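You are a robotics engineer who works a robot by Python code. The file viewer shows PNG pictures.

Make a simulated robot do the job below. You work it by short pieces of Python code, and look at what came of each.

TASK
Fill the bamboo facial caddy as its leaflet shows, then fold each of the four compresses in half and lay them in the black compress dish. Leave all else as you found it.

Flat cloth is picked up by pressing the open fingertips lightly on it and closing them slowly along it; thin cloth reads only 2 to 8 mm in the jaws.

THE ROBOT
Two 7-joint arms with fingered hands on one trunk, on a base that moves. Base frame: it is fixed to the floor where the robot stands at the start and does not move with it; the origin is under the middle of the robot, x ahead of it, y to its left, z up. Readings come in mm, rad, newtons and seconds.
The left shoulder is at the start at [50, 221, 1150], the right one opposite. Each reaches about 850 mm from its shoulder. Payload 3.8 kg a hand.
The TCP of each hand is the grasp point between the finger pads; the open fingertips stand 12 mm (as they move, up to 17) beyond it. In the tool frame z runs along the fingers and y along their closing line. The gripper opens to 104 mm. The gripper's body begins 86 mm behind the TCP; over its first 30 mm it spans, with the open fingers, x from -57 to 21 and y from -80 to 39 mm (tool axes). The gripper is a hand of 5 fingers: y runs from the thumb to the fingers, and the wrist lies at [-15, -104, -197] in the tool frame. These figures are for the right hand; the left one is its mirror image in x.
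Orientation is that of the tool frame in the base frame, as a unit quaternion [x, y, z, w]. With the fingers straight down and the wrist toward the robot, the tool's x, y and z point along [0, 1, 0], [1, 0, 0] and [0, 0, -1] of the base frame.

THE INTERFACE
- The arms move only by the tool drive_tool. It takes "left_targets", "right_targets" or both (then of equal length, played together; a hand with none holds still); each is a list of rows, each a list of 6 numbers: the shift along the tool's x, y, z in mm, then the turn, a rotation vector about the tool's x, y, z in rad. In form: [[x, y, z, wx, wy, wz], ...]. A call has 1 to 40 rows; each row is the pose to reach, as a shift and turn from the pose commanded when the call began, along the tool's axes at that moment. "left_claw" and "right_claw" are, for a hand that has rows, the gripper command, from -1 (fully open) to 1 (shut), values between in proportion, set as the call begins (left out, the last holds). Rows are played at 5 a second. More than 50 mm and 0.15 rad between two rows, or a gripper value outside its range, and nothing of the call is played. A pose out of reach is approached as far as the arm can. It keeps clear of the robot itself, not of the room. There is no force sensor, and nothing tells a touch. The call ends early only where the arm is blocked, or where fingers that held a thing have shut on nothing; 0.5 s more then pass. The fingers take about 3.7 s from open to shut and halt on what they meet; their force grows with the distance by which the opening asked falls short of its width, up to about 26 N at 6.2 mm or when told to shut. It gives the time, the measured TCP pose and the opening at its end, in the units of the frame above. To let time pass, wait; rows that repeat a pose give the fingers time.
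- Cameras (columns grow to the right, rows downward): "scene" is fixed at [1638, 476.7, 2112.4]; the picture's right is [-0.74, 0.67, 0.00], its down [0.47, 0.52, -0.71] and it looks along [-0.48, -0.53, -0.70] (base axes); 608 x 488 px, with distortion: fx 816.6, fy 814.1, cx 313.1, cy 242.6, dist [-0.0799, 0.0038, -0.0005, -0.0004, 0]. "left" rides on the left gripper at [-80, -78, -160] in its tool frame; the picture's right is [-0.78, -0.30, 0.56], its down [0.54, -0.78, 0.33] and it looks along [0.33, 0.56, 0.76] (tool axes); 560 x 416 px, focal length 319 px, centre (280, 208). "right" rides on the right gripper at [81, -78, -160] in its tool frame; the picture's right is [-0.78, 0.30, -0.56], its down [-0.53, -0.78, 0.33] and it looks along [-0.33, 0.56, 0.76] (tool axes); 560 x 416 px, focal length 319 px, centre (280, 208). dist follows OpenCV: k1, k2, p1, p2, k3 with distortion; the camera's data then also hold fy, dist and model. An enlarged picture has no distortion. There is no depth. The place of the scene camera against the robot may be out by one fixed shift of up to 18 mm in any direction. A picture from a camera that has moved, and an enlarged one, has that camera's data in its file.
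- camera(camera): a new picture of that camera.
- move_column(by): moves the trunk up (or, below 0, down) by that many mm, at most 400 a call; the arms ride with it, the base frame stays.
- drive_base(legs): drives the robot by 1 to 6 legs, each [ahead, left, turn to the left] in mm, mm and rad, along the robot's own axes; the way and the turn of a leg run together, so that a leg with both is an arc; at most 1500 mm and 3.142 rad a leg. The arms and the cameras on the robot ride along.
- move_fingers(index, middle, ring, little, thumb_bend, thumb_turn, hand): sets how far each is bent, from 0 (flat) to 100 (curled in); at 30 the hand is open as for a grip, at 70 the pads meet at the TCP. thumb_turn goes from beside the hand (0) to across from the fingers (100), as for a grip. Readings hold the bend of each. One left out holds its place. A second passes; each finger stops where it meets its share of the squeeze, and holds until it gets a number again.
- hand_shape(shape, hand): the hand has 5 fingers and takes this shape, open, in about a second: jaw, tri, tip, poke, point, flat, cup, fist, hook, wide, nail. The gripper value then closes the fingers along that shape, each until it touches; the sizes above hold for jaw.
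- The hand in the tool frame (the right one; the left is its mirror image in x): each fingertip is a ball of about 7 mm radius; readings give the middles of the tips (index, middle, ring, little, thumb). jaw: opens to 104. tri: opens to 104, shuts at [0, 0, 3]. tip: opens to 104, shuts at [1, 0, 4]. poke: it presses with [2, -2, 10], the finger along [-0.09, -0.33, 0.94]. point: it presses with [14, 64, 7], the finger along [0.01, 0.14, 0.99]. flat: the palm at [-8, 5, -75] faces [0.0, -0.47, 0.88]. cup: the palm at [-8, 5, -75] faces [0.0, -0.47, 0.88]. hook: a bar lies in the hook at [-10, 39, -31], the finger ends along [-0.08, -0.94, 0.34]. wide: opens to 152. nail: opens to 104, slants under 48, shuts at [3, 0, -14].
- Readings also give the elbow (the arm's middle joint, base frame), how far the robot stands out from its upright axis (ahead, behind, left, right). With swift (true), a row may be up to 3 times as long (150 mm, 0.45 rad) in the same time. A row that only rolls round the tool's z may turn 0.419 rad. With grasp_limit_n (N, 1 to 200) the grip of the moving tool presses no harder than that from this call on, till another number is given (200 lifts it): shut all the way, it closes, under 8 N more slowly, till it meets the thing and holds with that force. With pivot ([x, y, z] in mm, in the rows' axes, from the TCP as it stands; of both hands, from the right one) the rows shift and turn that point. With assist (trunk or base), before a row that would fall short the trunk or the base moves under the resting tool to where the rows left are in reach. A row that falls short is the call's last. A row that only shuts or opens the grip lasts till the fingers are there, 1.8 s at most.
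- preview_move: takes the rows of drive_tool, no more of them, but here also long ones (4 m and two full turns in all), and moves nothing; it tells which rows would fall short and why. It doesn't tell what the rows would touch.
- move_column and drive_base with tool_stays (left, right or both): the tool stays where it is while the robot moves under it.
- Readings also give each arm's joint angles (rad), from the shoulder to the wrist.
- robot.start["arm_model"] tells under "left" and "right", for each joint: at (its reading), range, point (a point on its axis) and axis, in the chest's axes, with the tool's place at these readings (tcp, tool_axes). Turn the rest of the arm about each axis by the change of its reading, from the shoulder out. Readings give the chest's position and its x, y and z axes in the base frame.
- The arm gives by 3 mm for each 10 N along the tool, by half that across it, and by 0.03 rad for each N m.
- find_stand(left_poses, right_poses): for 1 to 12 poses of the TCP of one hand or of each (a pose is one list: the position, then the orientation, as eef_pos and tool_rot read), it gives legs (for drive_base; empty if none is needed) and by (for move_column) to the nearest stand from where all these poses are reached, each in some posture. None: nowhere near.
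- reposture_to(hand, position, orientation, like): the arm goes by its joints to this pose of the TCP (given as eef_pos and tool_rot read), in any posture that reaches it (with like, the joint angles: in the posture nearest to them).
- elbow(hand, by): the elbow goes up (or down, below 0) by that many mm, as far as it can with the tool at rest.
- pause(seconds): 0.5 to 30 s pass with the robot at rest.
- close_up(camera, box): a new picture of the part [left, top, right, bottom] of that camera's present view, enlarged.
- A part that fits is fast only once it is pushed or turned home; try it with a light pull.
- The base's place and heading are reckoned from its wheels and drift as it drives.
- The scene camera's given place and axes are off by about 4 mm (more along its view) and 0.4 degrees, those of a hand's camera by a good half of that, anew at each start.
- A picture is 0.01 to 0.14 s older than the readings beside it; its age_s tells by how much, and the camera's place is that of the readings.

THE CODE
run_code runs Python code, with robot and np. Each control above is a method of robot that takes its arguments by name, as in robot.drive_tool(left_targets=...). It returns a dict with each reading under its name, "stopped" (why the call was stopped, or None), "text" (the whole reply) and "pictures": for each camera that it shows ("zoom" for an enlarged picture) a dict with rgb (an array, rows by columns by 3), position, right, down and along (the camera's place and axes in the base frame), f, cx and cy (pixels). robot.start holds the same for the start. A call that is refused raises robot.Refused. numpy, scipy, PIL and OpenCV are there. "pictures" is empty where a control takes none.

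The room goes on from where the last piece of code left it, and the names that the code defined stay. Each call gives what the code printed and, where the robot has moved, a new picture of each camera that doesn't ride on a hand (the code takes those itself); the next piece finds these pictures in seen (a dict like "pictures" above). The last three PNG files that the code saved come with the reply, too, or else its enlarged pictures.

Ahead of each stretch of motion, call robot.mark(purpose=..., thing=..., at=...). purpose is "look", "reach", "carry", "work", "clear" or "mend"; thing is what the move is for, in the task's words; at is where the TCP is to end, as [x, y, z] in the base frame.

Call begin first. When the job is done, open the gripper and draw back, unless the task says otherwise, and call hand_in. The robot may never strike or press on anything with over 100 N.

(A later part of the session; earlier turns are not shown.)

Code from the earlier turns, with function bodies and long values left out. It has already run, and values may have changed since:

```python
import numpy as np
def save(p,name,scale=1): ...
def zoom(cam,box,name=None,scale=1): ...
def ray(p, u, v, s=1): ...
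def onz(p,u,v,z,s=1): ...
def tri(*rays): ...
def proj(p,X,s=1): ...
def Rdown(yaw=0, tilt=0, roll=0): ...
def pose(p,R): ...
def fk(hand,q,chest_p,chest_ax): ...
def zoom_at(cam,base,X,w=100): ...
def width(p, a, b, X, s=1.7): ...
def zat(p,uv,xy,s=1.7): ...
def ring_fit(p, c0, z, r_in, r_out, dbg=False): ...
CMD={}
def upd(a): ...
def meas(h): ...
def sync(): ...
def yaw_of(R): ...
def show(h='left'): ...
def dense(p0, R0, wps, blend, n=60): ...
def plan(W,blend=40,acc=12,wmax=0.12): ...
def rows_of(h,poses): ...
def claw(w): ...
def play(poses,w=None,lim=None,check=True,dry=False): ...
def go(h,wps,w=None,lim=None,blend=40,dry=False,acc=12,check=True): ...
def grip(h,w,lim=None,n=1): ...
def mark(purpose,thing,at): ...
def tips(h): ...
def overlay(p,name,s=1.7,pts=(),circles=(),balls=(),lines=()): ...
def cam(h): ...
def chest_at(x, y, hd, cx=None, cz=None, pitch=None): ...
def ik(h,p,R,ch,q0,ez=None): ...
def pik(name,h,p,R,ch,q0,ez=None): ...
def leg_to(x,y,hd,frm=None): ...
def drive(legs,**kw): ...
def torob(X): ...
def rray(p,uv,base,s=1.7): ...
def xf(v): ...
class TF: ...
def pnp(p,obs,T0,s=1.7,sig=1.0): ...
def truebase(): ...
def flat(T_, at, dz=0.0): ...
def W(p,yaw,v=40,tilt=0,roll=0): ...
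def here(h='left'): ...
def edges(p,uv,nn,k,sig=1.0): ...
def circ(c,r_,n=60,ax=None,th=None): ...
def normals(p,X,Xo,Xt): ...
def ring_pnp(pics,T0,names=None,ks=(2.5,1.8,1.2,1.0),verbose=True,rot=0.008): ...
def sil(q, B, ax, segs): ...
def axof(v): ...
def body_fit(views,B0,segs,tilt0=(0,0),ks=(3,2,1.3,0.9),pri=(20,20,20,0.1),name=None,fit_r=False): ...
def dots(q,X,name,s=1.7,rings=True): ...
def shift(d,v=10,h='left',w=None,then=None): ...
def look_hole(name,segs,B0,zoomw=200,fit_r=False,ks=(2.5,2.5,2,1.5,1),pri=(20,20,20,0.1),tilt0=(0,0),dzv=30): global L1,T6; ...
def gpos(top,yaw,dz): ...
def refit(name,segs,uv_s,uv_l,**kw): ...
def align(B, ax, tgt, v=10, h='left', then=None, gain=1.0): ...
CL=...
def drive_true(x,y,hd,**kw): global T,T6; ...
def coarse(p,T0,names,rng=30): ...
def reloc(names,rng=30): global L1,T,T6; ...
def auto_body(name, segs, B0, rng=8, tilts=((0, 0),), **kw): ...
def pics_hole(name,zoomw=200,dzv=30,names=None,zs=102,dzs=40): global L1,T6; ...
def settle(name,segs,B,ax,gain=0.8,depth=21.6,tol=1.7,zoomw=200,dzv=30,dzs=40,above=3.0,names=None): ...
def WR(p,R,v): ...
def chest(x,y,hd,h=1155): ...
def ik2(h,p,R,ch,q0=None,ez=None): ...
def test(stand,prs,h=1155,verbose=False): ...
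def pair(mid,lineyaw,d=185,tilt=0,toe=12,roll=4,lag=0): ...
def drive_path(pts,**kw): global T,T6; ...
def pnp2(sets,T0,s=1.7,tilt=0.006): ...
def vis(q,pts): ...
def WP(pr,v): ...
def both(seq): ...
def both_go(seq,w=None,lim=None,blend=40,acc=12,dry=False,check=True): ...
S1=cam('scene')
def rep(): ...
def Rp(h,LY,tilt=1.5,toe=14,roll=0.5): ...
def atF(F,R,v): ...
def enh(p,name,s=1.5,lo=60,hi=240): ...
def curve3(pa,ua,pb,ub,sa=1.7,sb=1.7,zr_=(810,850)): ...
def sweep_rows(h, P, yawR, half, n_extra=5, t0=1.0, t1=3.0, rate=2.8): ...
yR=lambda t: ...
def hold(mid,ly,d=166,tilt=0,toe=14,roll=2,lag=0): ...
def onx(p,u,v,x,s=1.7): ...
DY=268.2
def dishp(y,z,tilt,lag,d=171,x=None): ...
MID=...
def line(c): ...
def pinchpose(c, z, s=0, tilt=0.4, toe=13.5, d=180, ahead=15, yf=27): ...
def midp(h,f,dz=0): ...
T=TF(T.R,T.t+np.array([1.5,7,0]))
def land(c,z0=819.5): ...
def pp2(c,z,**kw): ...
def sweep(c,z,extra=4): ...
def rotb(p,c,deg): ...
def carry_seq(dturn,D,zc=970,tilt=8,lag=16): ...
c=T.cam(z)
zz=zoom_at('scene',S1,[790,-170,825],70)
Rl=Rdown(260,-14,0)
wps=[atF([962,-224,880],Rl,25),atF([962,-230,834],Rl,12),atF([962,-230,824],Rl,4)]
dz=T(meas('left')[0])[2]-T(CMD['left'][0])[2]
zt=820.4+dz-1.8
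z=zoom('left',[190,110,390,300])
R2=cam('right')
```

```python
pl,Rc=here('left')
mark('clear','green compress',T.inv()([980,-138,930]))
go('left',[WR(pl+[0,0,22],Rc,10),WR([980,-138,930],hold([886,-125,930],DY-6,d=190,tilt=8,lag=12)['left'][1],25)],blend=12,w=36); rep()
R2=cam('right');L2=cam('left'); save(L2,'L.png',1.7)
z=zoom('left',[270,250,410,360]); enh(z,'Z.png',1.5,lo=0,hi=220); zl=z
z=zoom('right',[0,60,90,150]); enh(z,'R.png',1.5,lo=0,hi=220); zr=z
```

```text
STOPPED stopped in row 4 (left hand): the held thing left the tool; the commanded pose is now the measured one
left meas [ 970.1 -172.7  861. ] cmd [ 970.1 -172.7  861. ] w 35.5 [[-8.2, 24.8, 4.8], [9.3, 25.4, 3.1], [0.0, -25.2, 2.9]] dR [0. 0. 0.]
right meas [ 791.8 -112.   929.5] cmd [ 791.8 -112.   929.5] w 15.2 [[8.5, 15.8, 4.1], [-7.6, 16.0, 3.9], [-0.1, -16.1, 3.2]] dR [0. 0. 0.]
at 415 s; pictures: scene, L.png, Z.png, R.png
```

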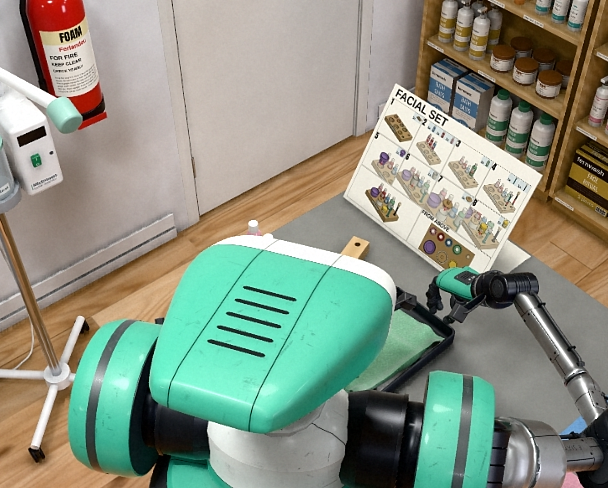

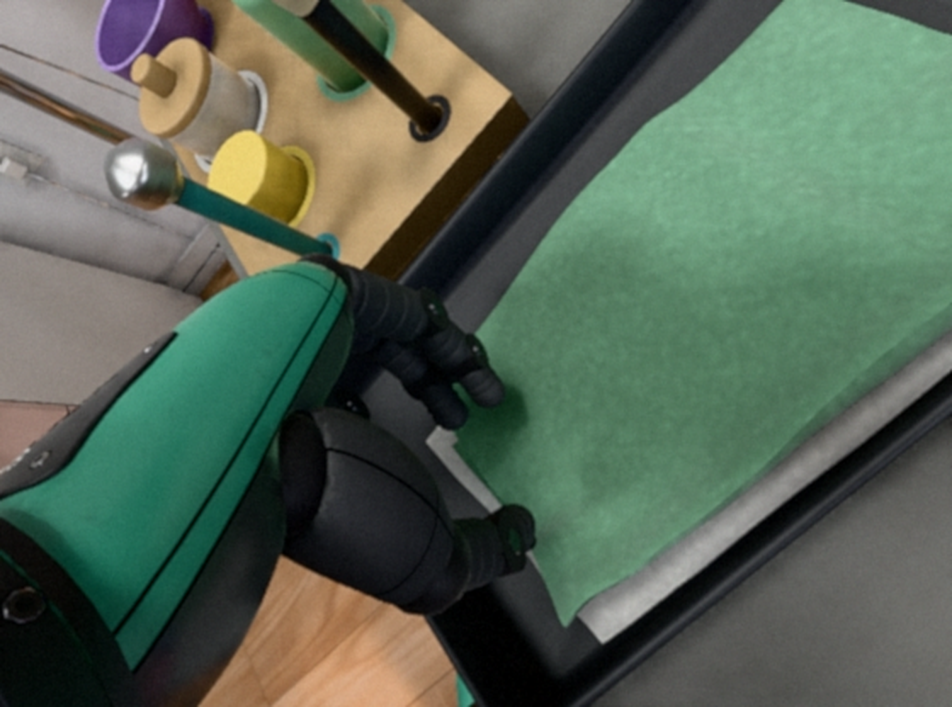

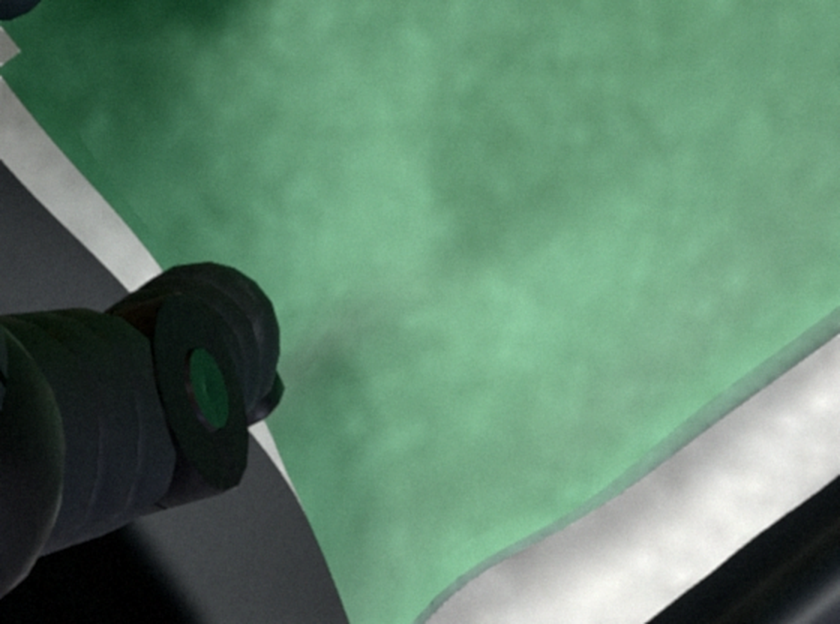

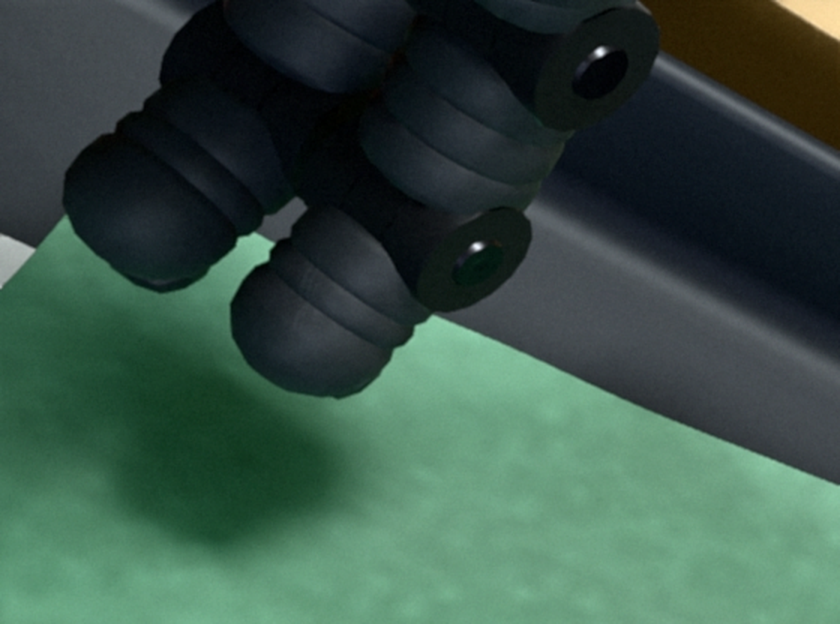

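```python
go('left',[WR([985,-150,925],hold([886,-125,930],DY-6,d=190,tilt=4,lag=12)['left'][1],25)]); 
print([(st,test(st,[pinchpose('pink',818,ahead=24,yf=37),pinchpose('pink',965,ahead=-10,yf=5)],1256)) for st in[(1335,95,160),(1335,95,165),(1335,95,170),(1350,110,165),(1360,120,170)]])
print([(st,test(st,[dishp(-246,968,8,16,181),dishp(-130,850,12,16,181)],1256)) for st in[(1335,95,218),(1350,110,220),(1360,120,222)]])
```

```text
[((1335, 95, 160), 0.34), ((1335, 95, 165), 0.34), ((1335, 95, 170), 0.27), ((1350, 110, 165), 0.37), ((1360, 120, 170), 0.33)]
[((1335, 95, 218), 0.31), ((1350, 110, 220), 0.36), ((1360, 120, 222), 0.4)]
at 418 s; pictures: scene
```

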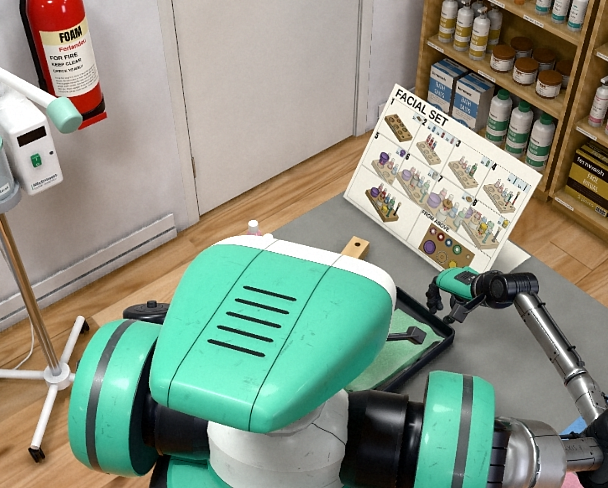

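```python
R2=cam('right');L2=cam('left'); save(L2,'Z.png',1.7)
T=TF(T.R,T.t+np.array([-10,9,0])); T6=T; print(truebase())
mark('reach','pink compress',T.inv()(pinchpose('pink',818,ahead=24,yf=37)['right'][0]))
a=drive_path([(1345,105,165-360)]); rep()
L1=cam('left');R1=cam('right')
pts=[CL[k] for k in CL if k[0] in 'bp']
overlay(T.cam(L1),'L.png',pts=pts); overlay(T.cam(R1),'R.png',pts=pts)
for p,n in((L1,'L'),(R1,'R')):
    print(n,{k:proj(T.cam(p),CL[k],1.7)[0].round().tolist() for k in CL if k[0] in 'bp'})
```

```text
[np.float64(1312.0), np.float64(87.0), np.float64(-142.0)]
[[-37.24, -11.46, -0.93]]
base [1382.2, 160.9, 3.009] stands [580.0, 370.0, 330.0, 520.0] chest [1396.3, 158.2, 1256.8] stopped None
true base guess [np.float64(1345.0), np.float64(105.0), np.float64(165.0)]
left meas [961.5 235.3 924.4] cmd [961.5 235.3 924.4] w 36.6 [[-8.2, 24.8, 4.8], [9.3, 25.4, 3.1], [-0.1, -25.6, 3.2]] dR [0. 0. 0.]
right meas [874.8 412.4 929. ] cmd [874.8 412.4 929. ] w 15.2 [[8.5, 15.8, 4.1], [-7.6, 16.0, 3.9], [-0.1, -16.1, 3.2]] dR [0. 0. 0.]
L {'b': [449.0, 298.0], 'p': [465.0, 323.0], 'p2': [549.0, 730.0], 'b2': [417.0, 115.0], 'p3': [1284.0, 626.0], 'p4': [826.0, 119.0], 'b3': [774.0, 101.0], 'b4': [634.0, -60.0]}
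R {'b': [265.0, 146.0], 'p': [230.0, 158.0], 'p2': [-508.0, 187.0], 'b2': [486.0, 143.0], 'p3': [-275.0, 952.0], 'p4': [421.0, 490.0], 'b3': [447.0, 450.0], 'b4': [618.0, 341.0]}
at 421 s; pictures: scene, Z.png, L.png, R.png
```

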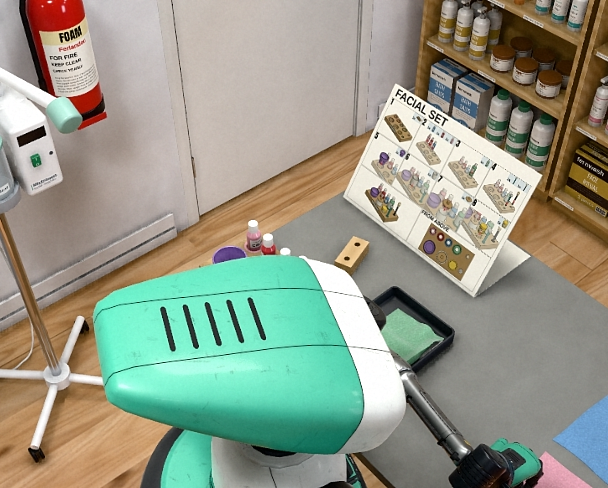

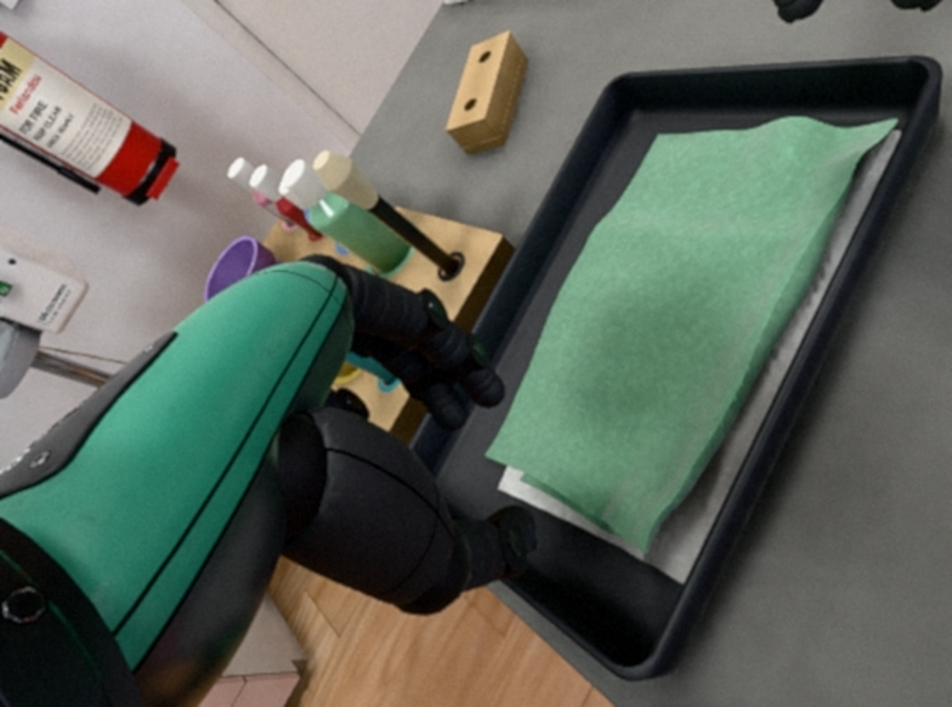

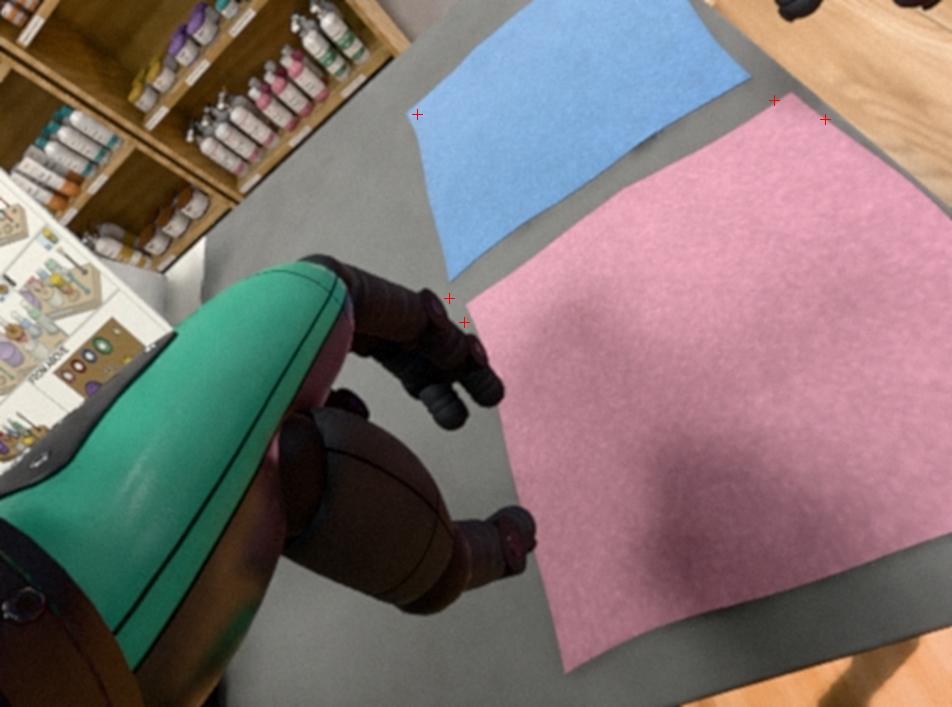

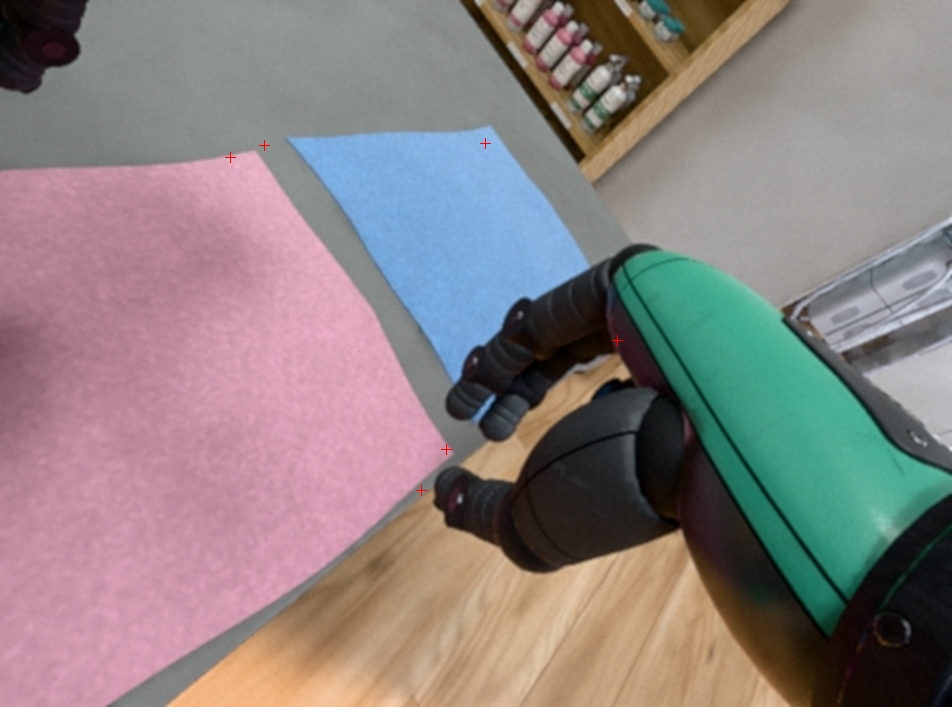

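```python
obsL=[(CL['b'],(449,281)),(CL['p'],(467,305)),(CL['p2'],(566,673)),(CL['b2'],(408,113)),(CL['p4'],(792,93)),(CL['b3'],(750,77))]
obsR=[(CL['b'],(287,138)),(CL['p'],(259,151)),(CL['b2'],(491,126)),(CL['p4'],(453,452))]
Tl=pnp2([(L1,obsL)],T); Tr=pnp2([(R1,obsR)],T); Tb=pnp2([(L1,obsL),(R1,obsR)],T)
for n,Tx in(('T',T),('l',Tl),('r',Tr),('b',Tb)): print(n,round(Tx.yaw(),2),[Tx(meas(h)[0]) for h in('left','right')])
T6=Tb; T=flat(Tb,(meas('left')[0]+meas('right')[0])/2,6.0); print(truebase())
cl=Tl.cam(L1);cr=Tr.cam(R1)
print('far',[onz(cl,*uv,814,1.7)[:2] for uv in[(467,305),(500,285),(560,240),(625,189),(700,150),(750,119),(792,93)]])
print('near',[onz(cl,*uv,814,1.7)[:2] for uv in[(566,673),(610,648),(680,620),(800,585),(950,535)]])
print('lside',[onz(cl,*uv,814,1.7)[:2] for uv in[(500,410),(517,495),(540,570)]],'rside',[onz(cl,*uv,814,1.7)[:2] for uv in[(870,155),(950,222)]])
print('R far',[onz(cr,*uv,814,1.7)[:2] for uv in[(259,151),(310,228),(378,320),(420,405),(453,452)]],'rside',[onz(cr,*uv,814,1.7)[:2] for uv in[(380,520),(260,610),(110,705)]])
```

```text
pnp res px [-0.4, 0.8, -1.5, -0.8, -0.0, -0.6, 0.1, 1.0, 2.4, -0.7, -1.1, 0.9] d [ 26.2 -13.6   5.4] [-2.85, -0.17, -0.15]
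pnp res px [0.8, -0.5, -0.1, -0.8, -1.3, 0.9, 0.4, 0.6] d [33.5 -4.1  3.7] [-2.77, -0.07, -0.35]
pnp res px [-3.1, 0.7, -4.1, -0.9, -1.5, 0.4, -3.1, 0.4, -0.3, -1.3, -3.8, 0.3, 0.0, 3.1, -1.0, 3.2, -1.1, 2.3, 1.5, 6.7] d [ 26.8 -13.    4.5] [-3.14, 0.09, -0.53]
T -7.4 [array([961.5, 235.3, 924.4]), array([874.8, 412.4, 929. ])]
l -10.25 [array([983.9, 225.5, 929.9]), array([906.1, 406.7, 933.7])]
r -10.17 [array([988.1, 233. , 928.1]), array([910. , 414.1, 931.9])]
b -10.54 [array([983. , 226. , 928.1]), array([906.1, 407.6, 932.2])]
[np.float64(1358.8), np.float64(74.9), np.float64(161.9)]
far [array([806.9, 186.8]), array([809.9, 215.9]), array([808.3, 267.4]), array([805.1, 319.2]), array([815.4, 366.3]), array([818.4, 396.4]), array([820.7, 420. ])]
near [array([1043.3,  172.6]), array([1040.4,  198.3]), array([1040.3,  234.1]), array([1044.4,  285.5]), array([1046.9,  340.2])]
lside [array([898.2, 184.5]), array([953. , 177.3]), array([995.7, 176.4])] rside [array([885.1, 419.9]), array([937.8, 418.8])]
R far [array([804.7, 186.2]), array([808.3, 249.5]), array([807.7, 324.7]), array([820.9, 385.4]), array([821.6, 421.1])] rside [array([888.1, 423.5]), array([959.1, 419.1]), array([1016.4,  410.4])]
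at 421 s; pictures: none, as the robot has not moved
```

```python
MID['pink']=(np.array([923.,181,814]),np.array([940.,420,814])); print(line('pink'))
TILT={'left':1.1,'right':0.8}; COR={'left':np.array([-0.5,0,0]),'right':np.array([-2.5,-4,0])}
def pp3(c,z,ahead=24):
    zz_=z if isinstance(z,dict) else {'left':z,'right':z}; out={}
    for h in TILT:
        p,R=pinchpose(c,zz_[h],tilt=TILT[h],toe=10.5,d=178,ahead=ahead,yf=37)[h]; out[h]=(p+COR[h],R)
    return out
for h in TILT: upd(robot.move_fingers(hand=h,index=47,middle=47,thumb_bend=65))
mark('reach','pink compress',T.inv()(pp3('pink',818)['right'][0]))
a=both_go([WP(pp3('pink',875),28),WP(pp3('pink',838),14)],blend=30); rep(); show('left'); show('right')
L1=cam('left');R1=cam('right')
overlay(T.cam(L1),'L.png',pts=pts,lines=[MID['pink']]); overlay(T.cam(R1),'R.png',pts=pts,lines=[MID['pink']])
```

```text
(array([931.5, 300.5, 814. ]), np.float64(175.93142032315458), np.float64(239.60383970212163))
left meas [936.8 204.3 838. ] cmd [936.5 204.1 838. ] w 37.0 [[-5.8, 36.7, 4.5], [10.9, 36.2, 2.9], [-1.0, -15.0, 3.1]] dR [-0.   0.  -0.1]
right meas [949.4 391.  838.5] cmd [948.1 391.1 838. ] w 36.6 [[6.3, 35.4, 3.8], [-11.2, 36.6, 3.9], [-0.4, -15.1, 3.3]] dR [-0.2  0.2  0. ]
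left t 424.9 p [943.7 210.9 832. ] yaw 176.1 z-axis [-0.02, 0.001, -1.0] w 37.0 elbow [1107.8, -131.9, 1079.1] q [0.915, 0.459, -1.501, 1.787, 0.237, -1.384, 1.497] stopped None
right t 424.9 p [921.9 396.8 832.5] yaw -163.1 z-axis [-0.016, -0.008, -1.0] w 36.6 elbow [1304.1, 603.0, 1078.1] q [0.499, 0.866, -0.86, 1.794, 0.665, -0.843, 0.389] stopped None
at 425 s; pictures: scene, L.png, R.png
```

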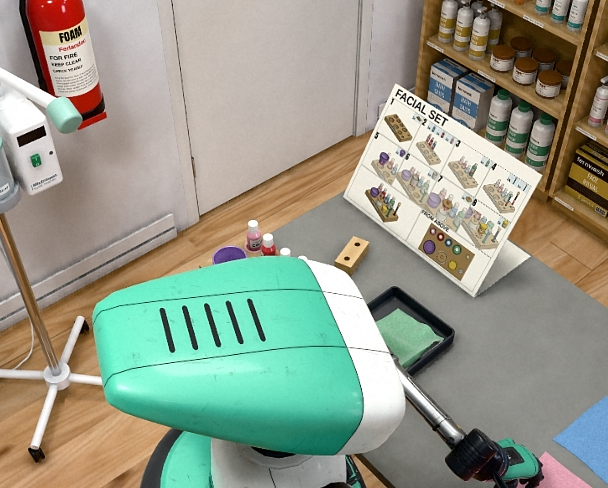

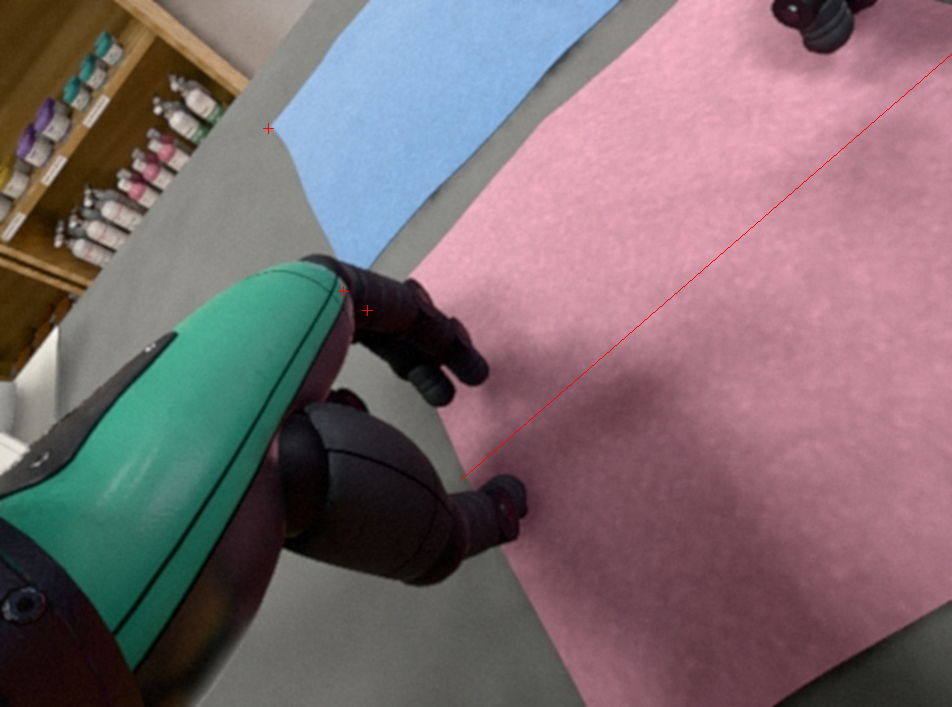

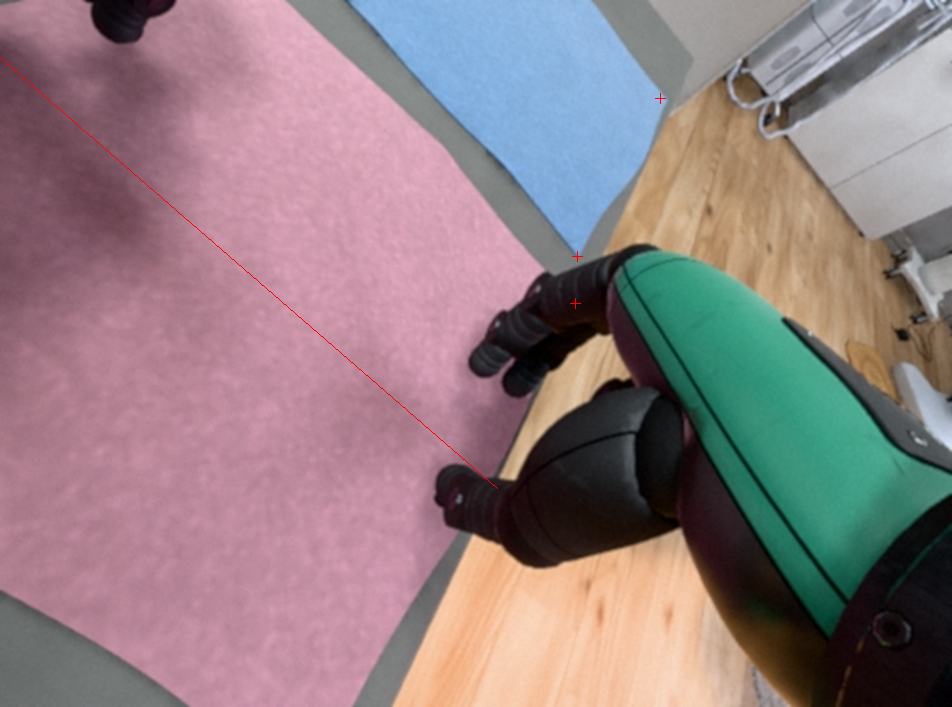

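```python
cl=T.cam(L1);cr=T.cam(R1)
for z_ in(812,):
    print('L far',[onz(cl,*uv,z_,1.7)[:2] for uv in[(412,272),(540,124)]],'near',[onz(cl,*uv,z_,1.7)[:2] for uv in[(778,705),(950,598)]],'side',[onz(cl,*uv,z_,1.7)[:2] for uv in[(440,415),(520,590),(585,705)]])
    print('R far',[onz(cr,*uv,z_,1.7)[:2] for uv in[(445,150),(545,272)]],'near',[onz(cr,*uv,z_,1.7)[:2] for uv in[(0,590),(188,705)]],'side',[onz(cr,*uv,z_,1.7)[:2] for uv in[(525,405),(455,535),(355,705)]])
for h in TILT: print(h,[T(t) for t in tips(h)[[0,1,4]]])
```

```text
L far [array([808.2, 217.6]), array([805.8, 317.1])] near [array([1038.6,  225. ]), array([1042.1,  274.7])] side [array([889.7, 187.7]), array([971.3, 178.1]), array([1011. ,  177.4])]
R far [array([799.9, 317.6]), array([817. , 398.3])] near [array([1042.9,  304.5]), array([1046.4,  359.3])] side [array([895.8, 418.2]), array([965.8, 411.9]), array([1028.4,  403.7])]
left [array([902.6, 219. , 834.2]), array([899. , 202.7, 835.8]), array([951.5, 201.5, 834.6])]
right [array([914.8, 380.8, 835.3]), array([911.7, 398.1, 835.2]), array([964.3, 393.1, 834.9])]
at 425 s; pictures: none, as the robot has not moved
```

```python
COR={'left':np.array([-2.5,0.5,0]),'right':np.array([-6,-5,0])}
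a=both_go([WP(pp3('pink',828),10),WP(pp3('pink',818),4)],blend=5); rep()
```

```text
left meas [935.2 204.9 820. ] cmd [934.5 204.6 818. ] w 36.5 [[-5.8, 36.7, 4.5], [10.9, 36.2, 2.9], [-1.3, -14.5, 2.6]] dR [-0.   0.  -0.1]
right meas [944.8 389.7 821.3] cmd [944.6 390.1 818. ] w 36.6 [[6.3, 35.4, 3.8], [-11.2, 36.6, 3.9], [-0.4, -15.1, 3.3]] dR [-0.2  0.2  0. ]
at 426 s; pictures: scene
```

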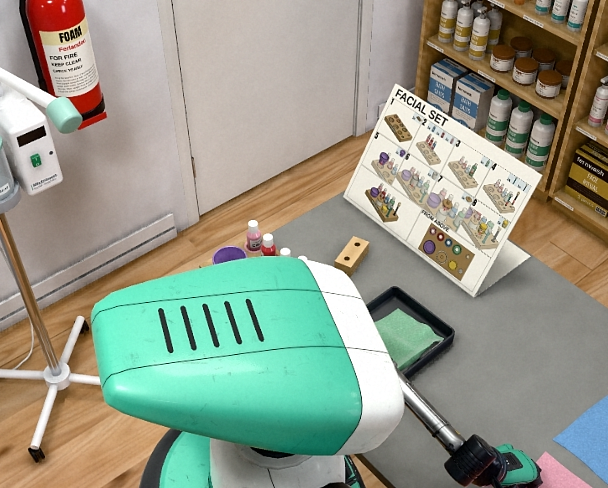

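```python
a=both_go([WP(pp3('pink',{'left':816.2,'right':817.0}),4)],check=False); rep()
for h in TILT: upd(robot.move_fingers(hand=h,index=59,middle=59))
rep()
L2=cam('left');R2=cam('right');save(L2,'L.png',1.7);save(R2,'R.png',1.7)
```

```text
left meas [935.9 205.3 819.8] cmd [934.5 204.6 816.2] w 36.0 [[-5.8, 36.7, 4.5], [10.9, 36.2, 2.9], [-0.6, -14.2, 2.7]] dR [-0.  -0.1 -0.1]
right meas [945.2 389.8 821.2] cmd [944.6 390.1 817. ] w 36.5 [[6.3, 35.4, 3.8], [-11.2, 36.6, 3.9], [-0.4, -15.1, 3.3]] dR [-0.3  0.2  0.1]
left meas [934.4 205.7 820.1] cmd [934.5 204.6 816.2] w 20.2 [[-6.2, 21.5, 3.9], [10.7, 23.9, 4.7], [-0.6, -13.0, 3.0]] dR [-0.4 -0.1 -0.1]
right meas [944.1 389.6 821.5] cmd [944.6 390.1 817. ] w 23.0 [[5.5, 21.7, 3.6], [-10.4, 23.2, 3.6], [-0.4, -15.1, 3.3]] dR [-0.3 -0.  -0. ]
at 429 s; pictures: scene, L.png, R.png
```

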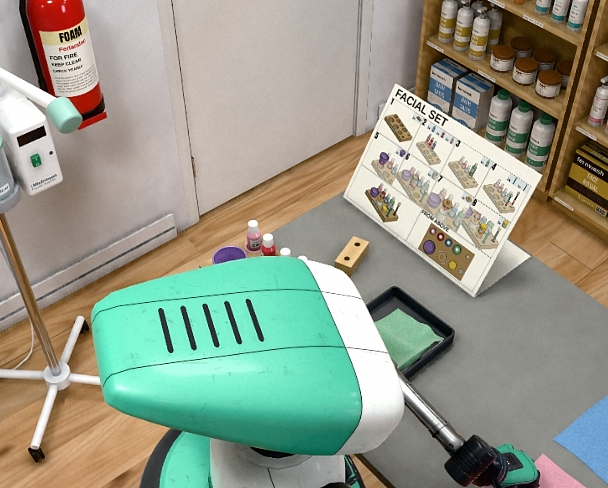

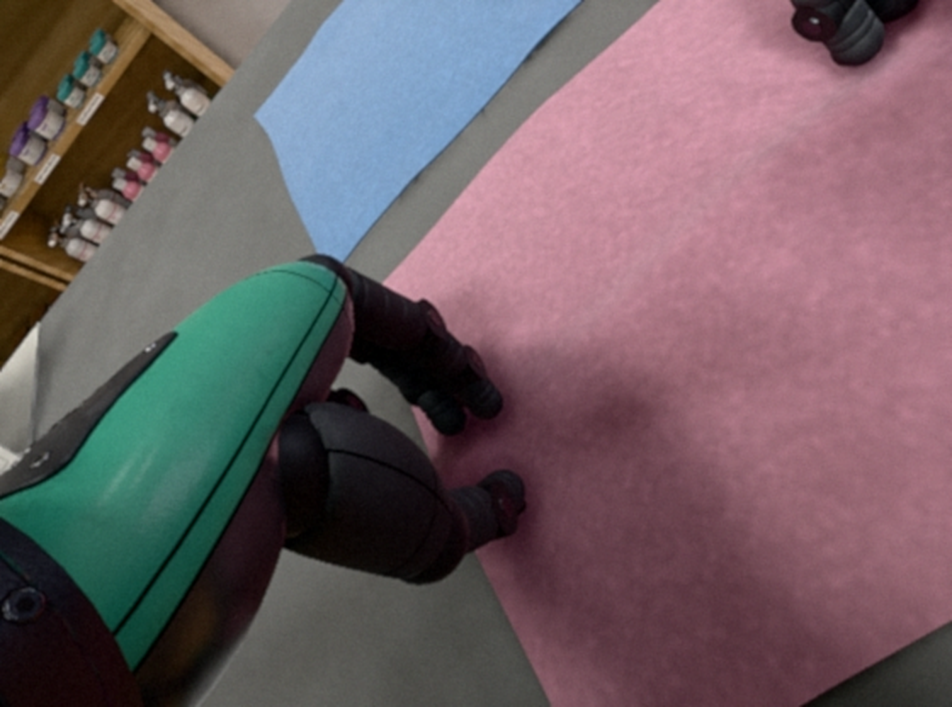

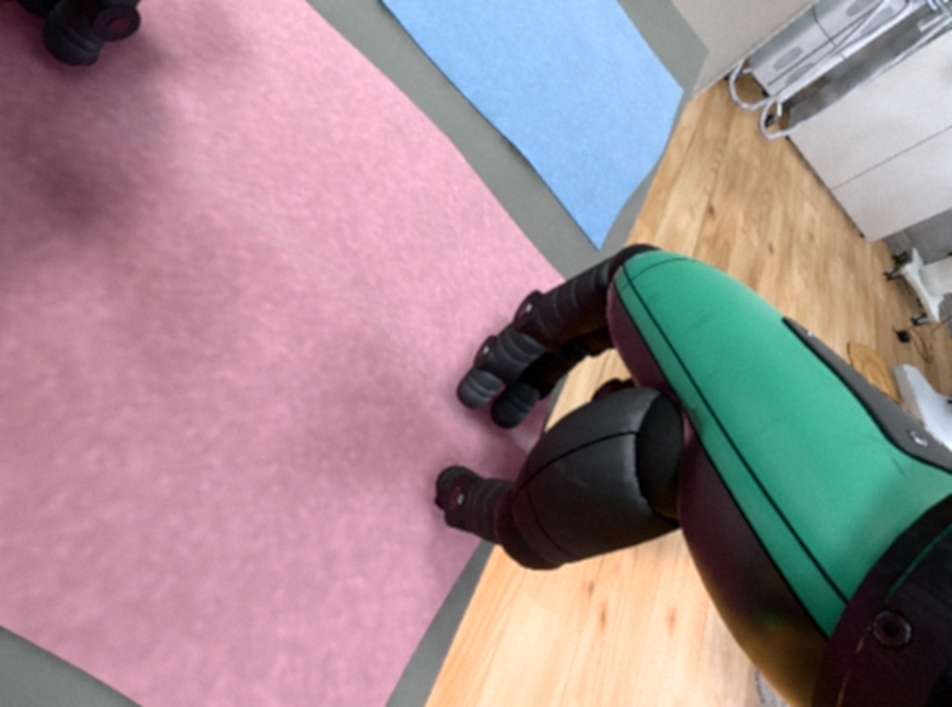

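```python
cl=T.cam(L2);cr=T.cam(R2)
print('L far',[onz(cl,*uv,810,1.7)[:2] for uv in[(388,277),(540,105)]],'near',[onz(cl,*uv,810,1.7)[:2] for uv in[(803,705),(950,620)]])
print('R far',[onz(cr,*uv,811,1.7)[:2] for uv in[(460,155),(560,277)]],'near',[onz(cr,*uv,811,1.7)[:2] for uv in[(0,626),(140,705)]])
z=zoom('left',[440,0,560,110]); enh(z,'L.png',1.5,lo=20,hi=220)
z=zoom('right',[0,0,120,120]); enh(z,'R.png',1.5,lo=20,hi=220)
z=zoom('left',[220,200,340,340]); enh(z,'Z.png',1.5,lo=0,hi=160)
```

```text
L far [array([813.3, 211.6]), array([812.9, 321.6])] near [array([1038.7,  234.5]), array([1042.1,  271.5])]
R far [array([810., 323.]), array([825.2, 398.7])] near [array([1043. ,  309.7]), array([1044.5,  344.9])]
at 429 s; pictures: L.png, R.png, Z.png
```

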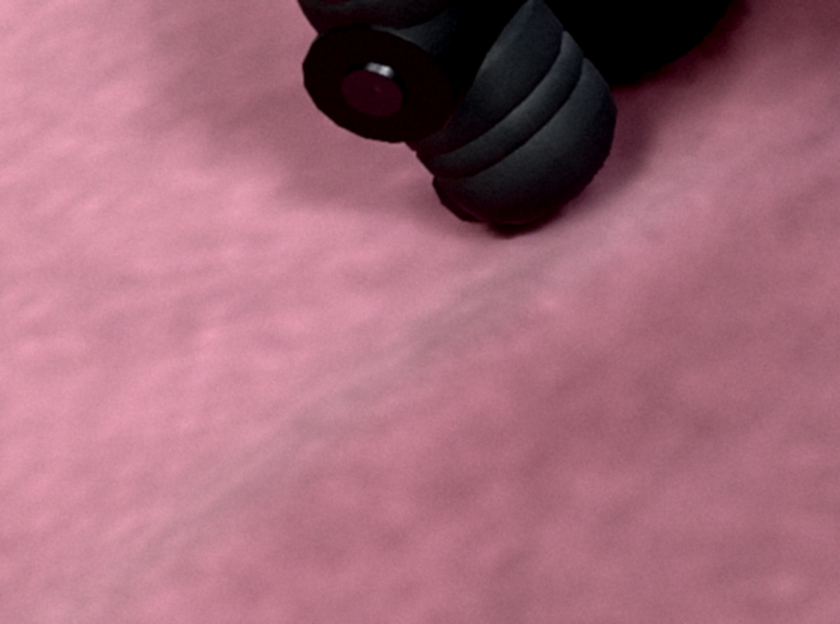

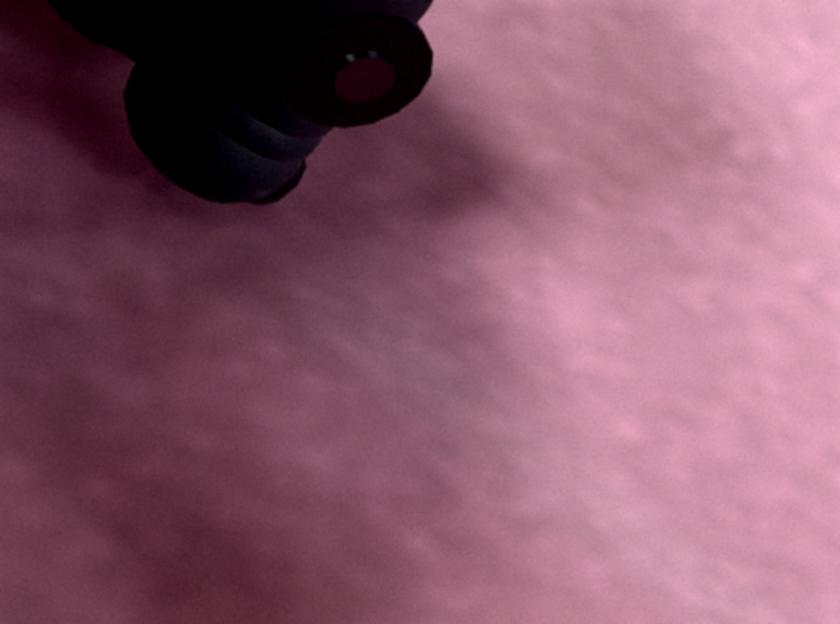

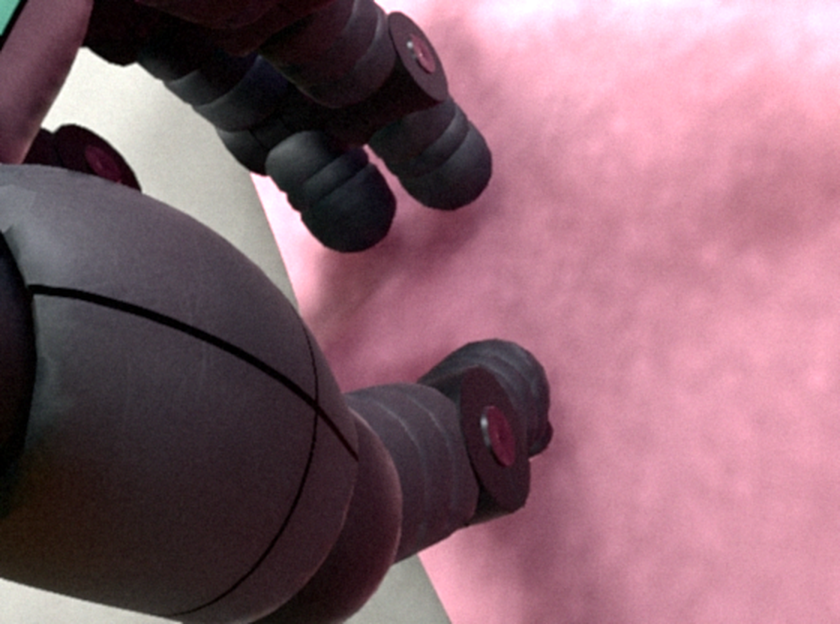

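```python
for h in TILT: upd(robot.move_fingers(hand=h,index=72,middle=72))
rep()
L2=cam('left');R2=cam('right');save(L2,'L.png',1.7);save(R2,'R.png',1.7)
```

```text
left meas [934.8 205.7 819.7] cmd [934.5 204.6 816.2] w 0.2 [[-6.1, 1.9, 0.8], [9.9, 3.8, 1.7], [-0.8, -12.4, 1.5]] dR [-0.1 -0.  -0.1]
right meas [944.5 390.1 821. ] cmd [944.6 390.1 817. ] w 2.9 [[5.6, 2.5, 2.2], [-11.9, 3.8, 1.0], [0.3, -13.9, 3.4]] dR [-0.1 -0.1 -0. ]
at 431 s; pictures: scene, L.png, R.png
```

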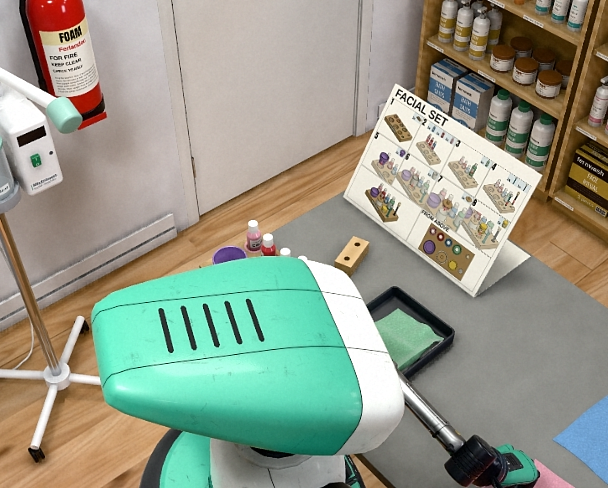

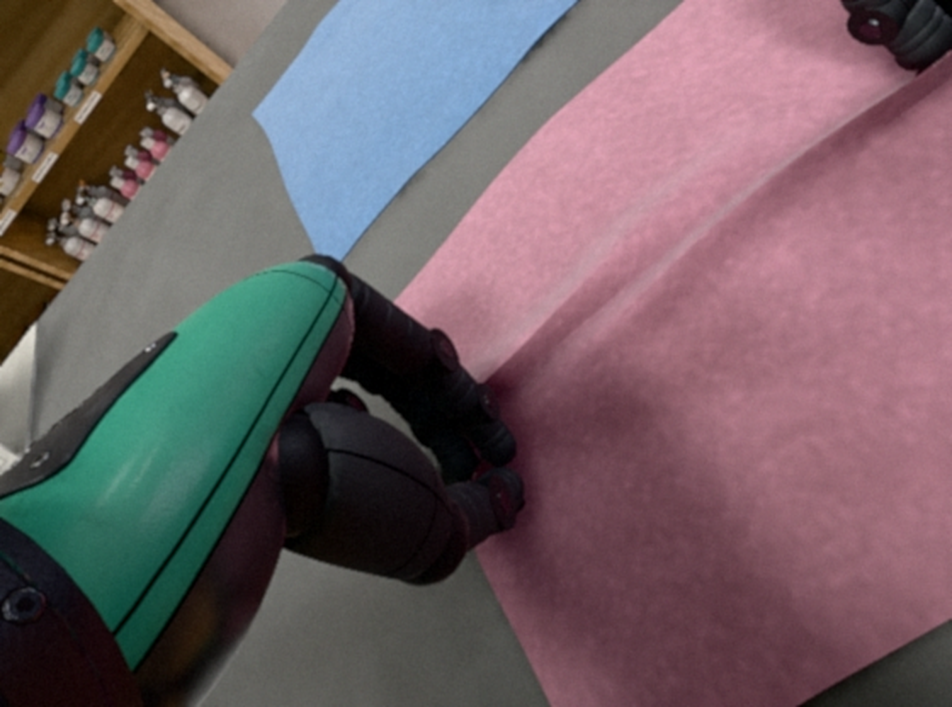

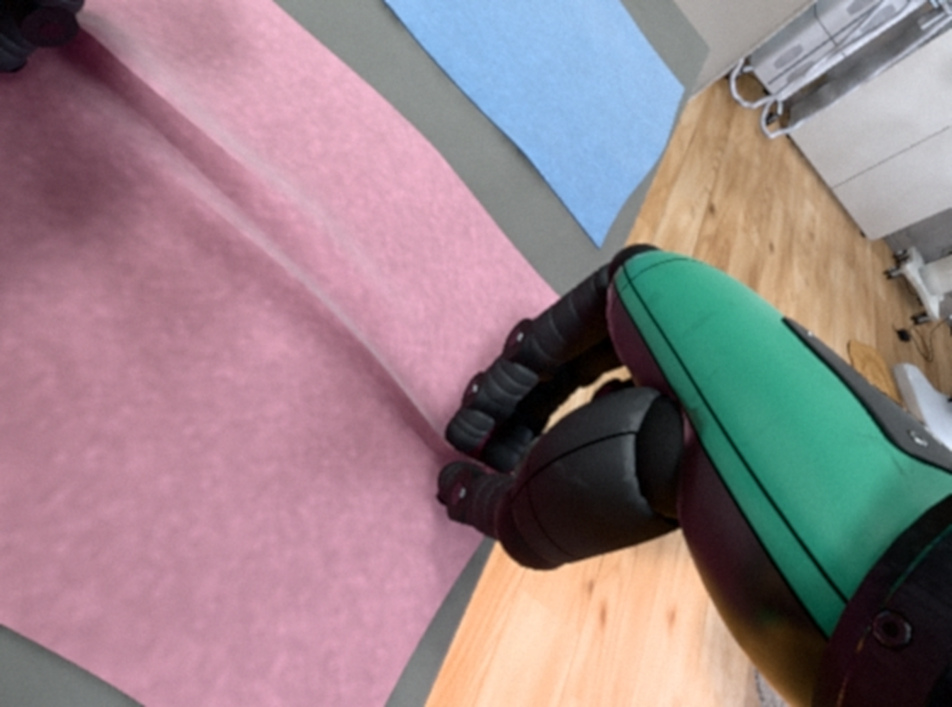

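```python
a=grip('right',0,lim=200,n=2); rep()
cl=T.cam(L2);cr=T.cam(R2)
print('L far',[onz(cl,*uv,810,1.7)[:2] for uv in[(395,302),(545,125)]],'near',[onz(cl,*uv,810,1.7)[:2] for uv in[(803,705)]])
print('crest',[onz(cl,*uv,820,1.7)[:2] for uv in[(480,375),(560,290),(660,190),(600,325),(780,170)]],[onz(cr,*uv,821,1.7)[:2] for uv in[(85,25),(200,120),(300,200),(130,125),(330,310)]])
print('R far',[onz(cr,*uv,811,1.7)[:2] for uv in[(440,152),(557,295)]])
z=zoom('right',[0,0,160,160]); enh(z,'R.png',1.5,lo=10,hi=220)
z=zoom('left',[220,170,380,340]); enh(z,'L.png',1.5,lo=0,hi=180)
z=zoom('right',[220,210,340,340]); enh(z,'Z.png',1.5,lo=0,hi=180)
```

```text
left meas [935.3 205.8 819.8] cmd [934.5 204.6 816.2] w 0.0 [[-6.1, 1.9, 0.8], [9.4, 2.4, 1.6], [-0.8, -12.4, 1.5]] dR [-0.1 -0.  -0.1]
right meas [945.4 390.  821.4] cmd [944.6 390.1 817. ] w 0.0 [[8.0, 2.4, 3.2], [-8.9, 2.0, 4.0], [-0.7, -10.5, 3.2]] dR [-0.3 -0.1 -0. ]
L far [array([832.3, 207.4]), array([827.4, 314.7])] near [array([1039.2,  234.6])]
crest [array([909.4, 222.3]), array([908.6, 265.4]), array([909.5, 313.5]), array([931.4, 266.1]), array([937.6, 336.9])] [array([906.9, 211.6]), array([906.4, 251.7]), array([905.1, 290.4]), array([925.4, 242.2]), array([932.9, 321.7])]
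R far [array([820.3, 315.5]), array([838.2, 401.3])]
at 433 s; pictures: scene, R.png, L.png, Z.png
```

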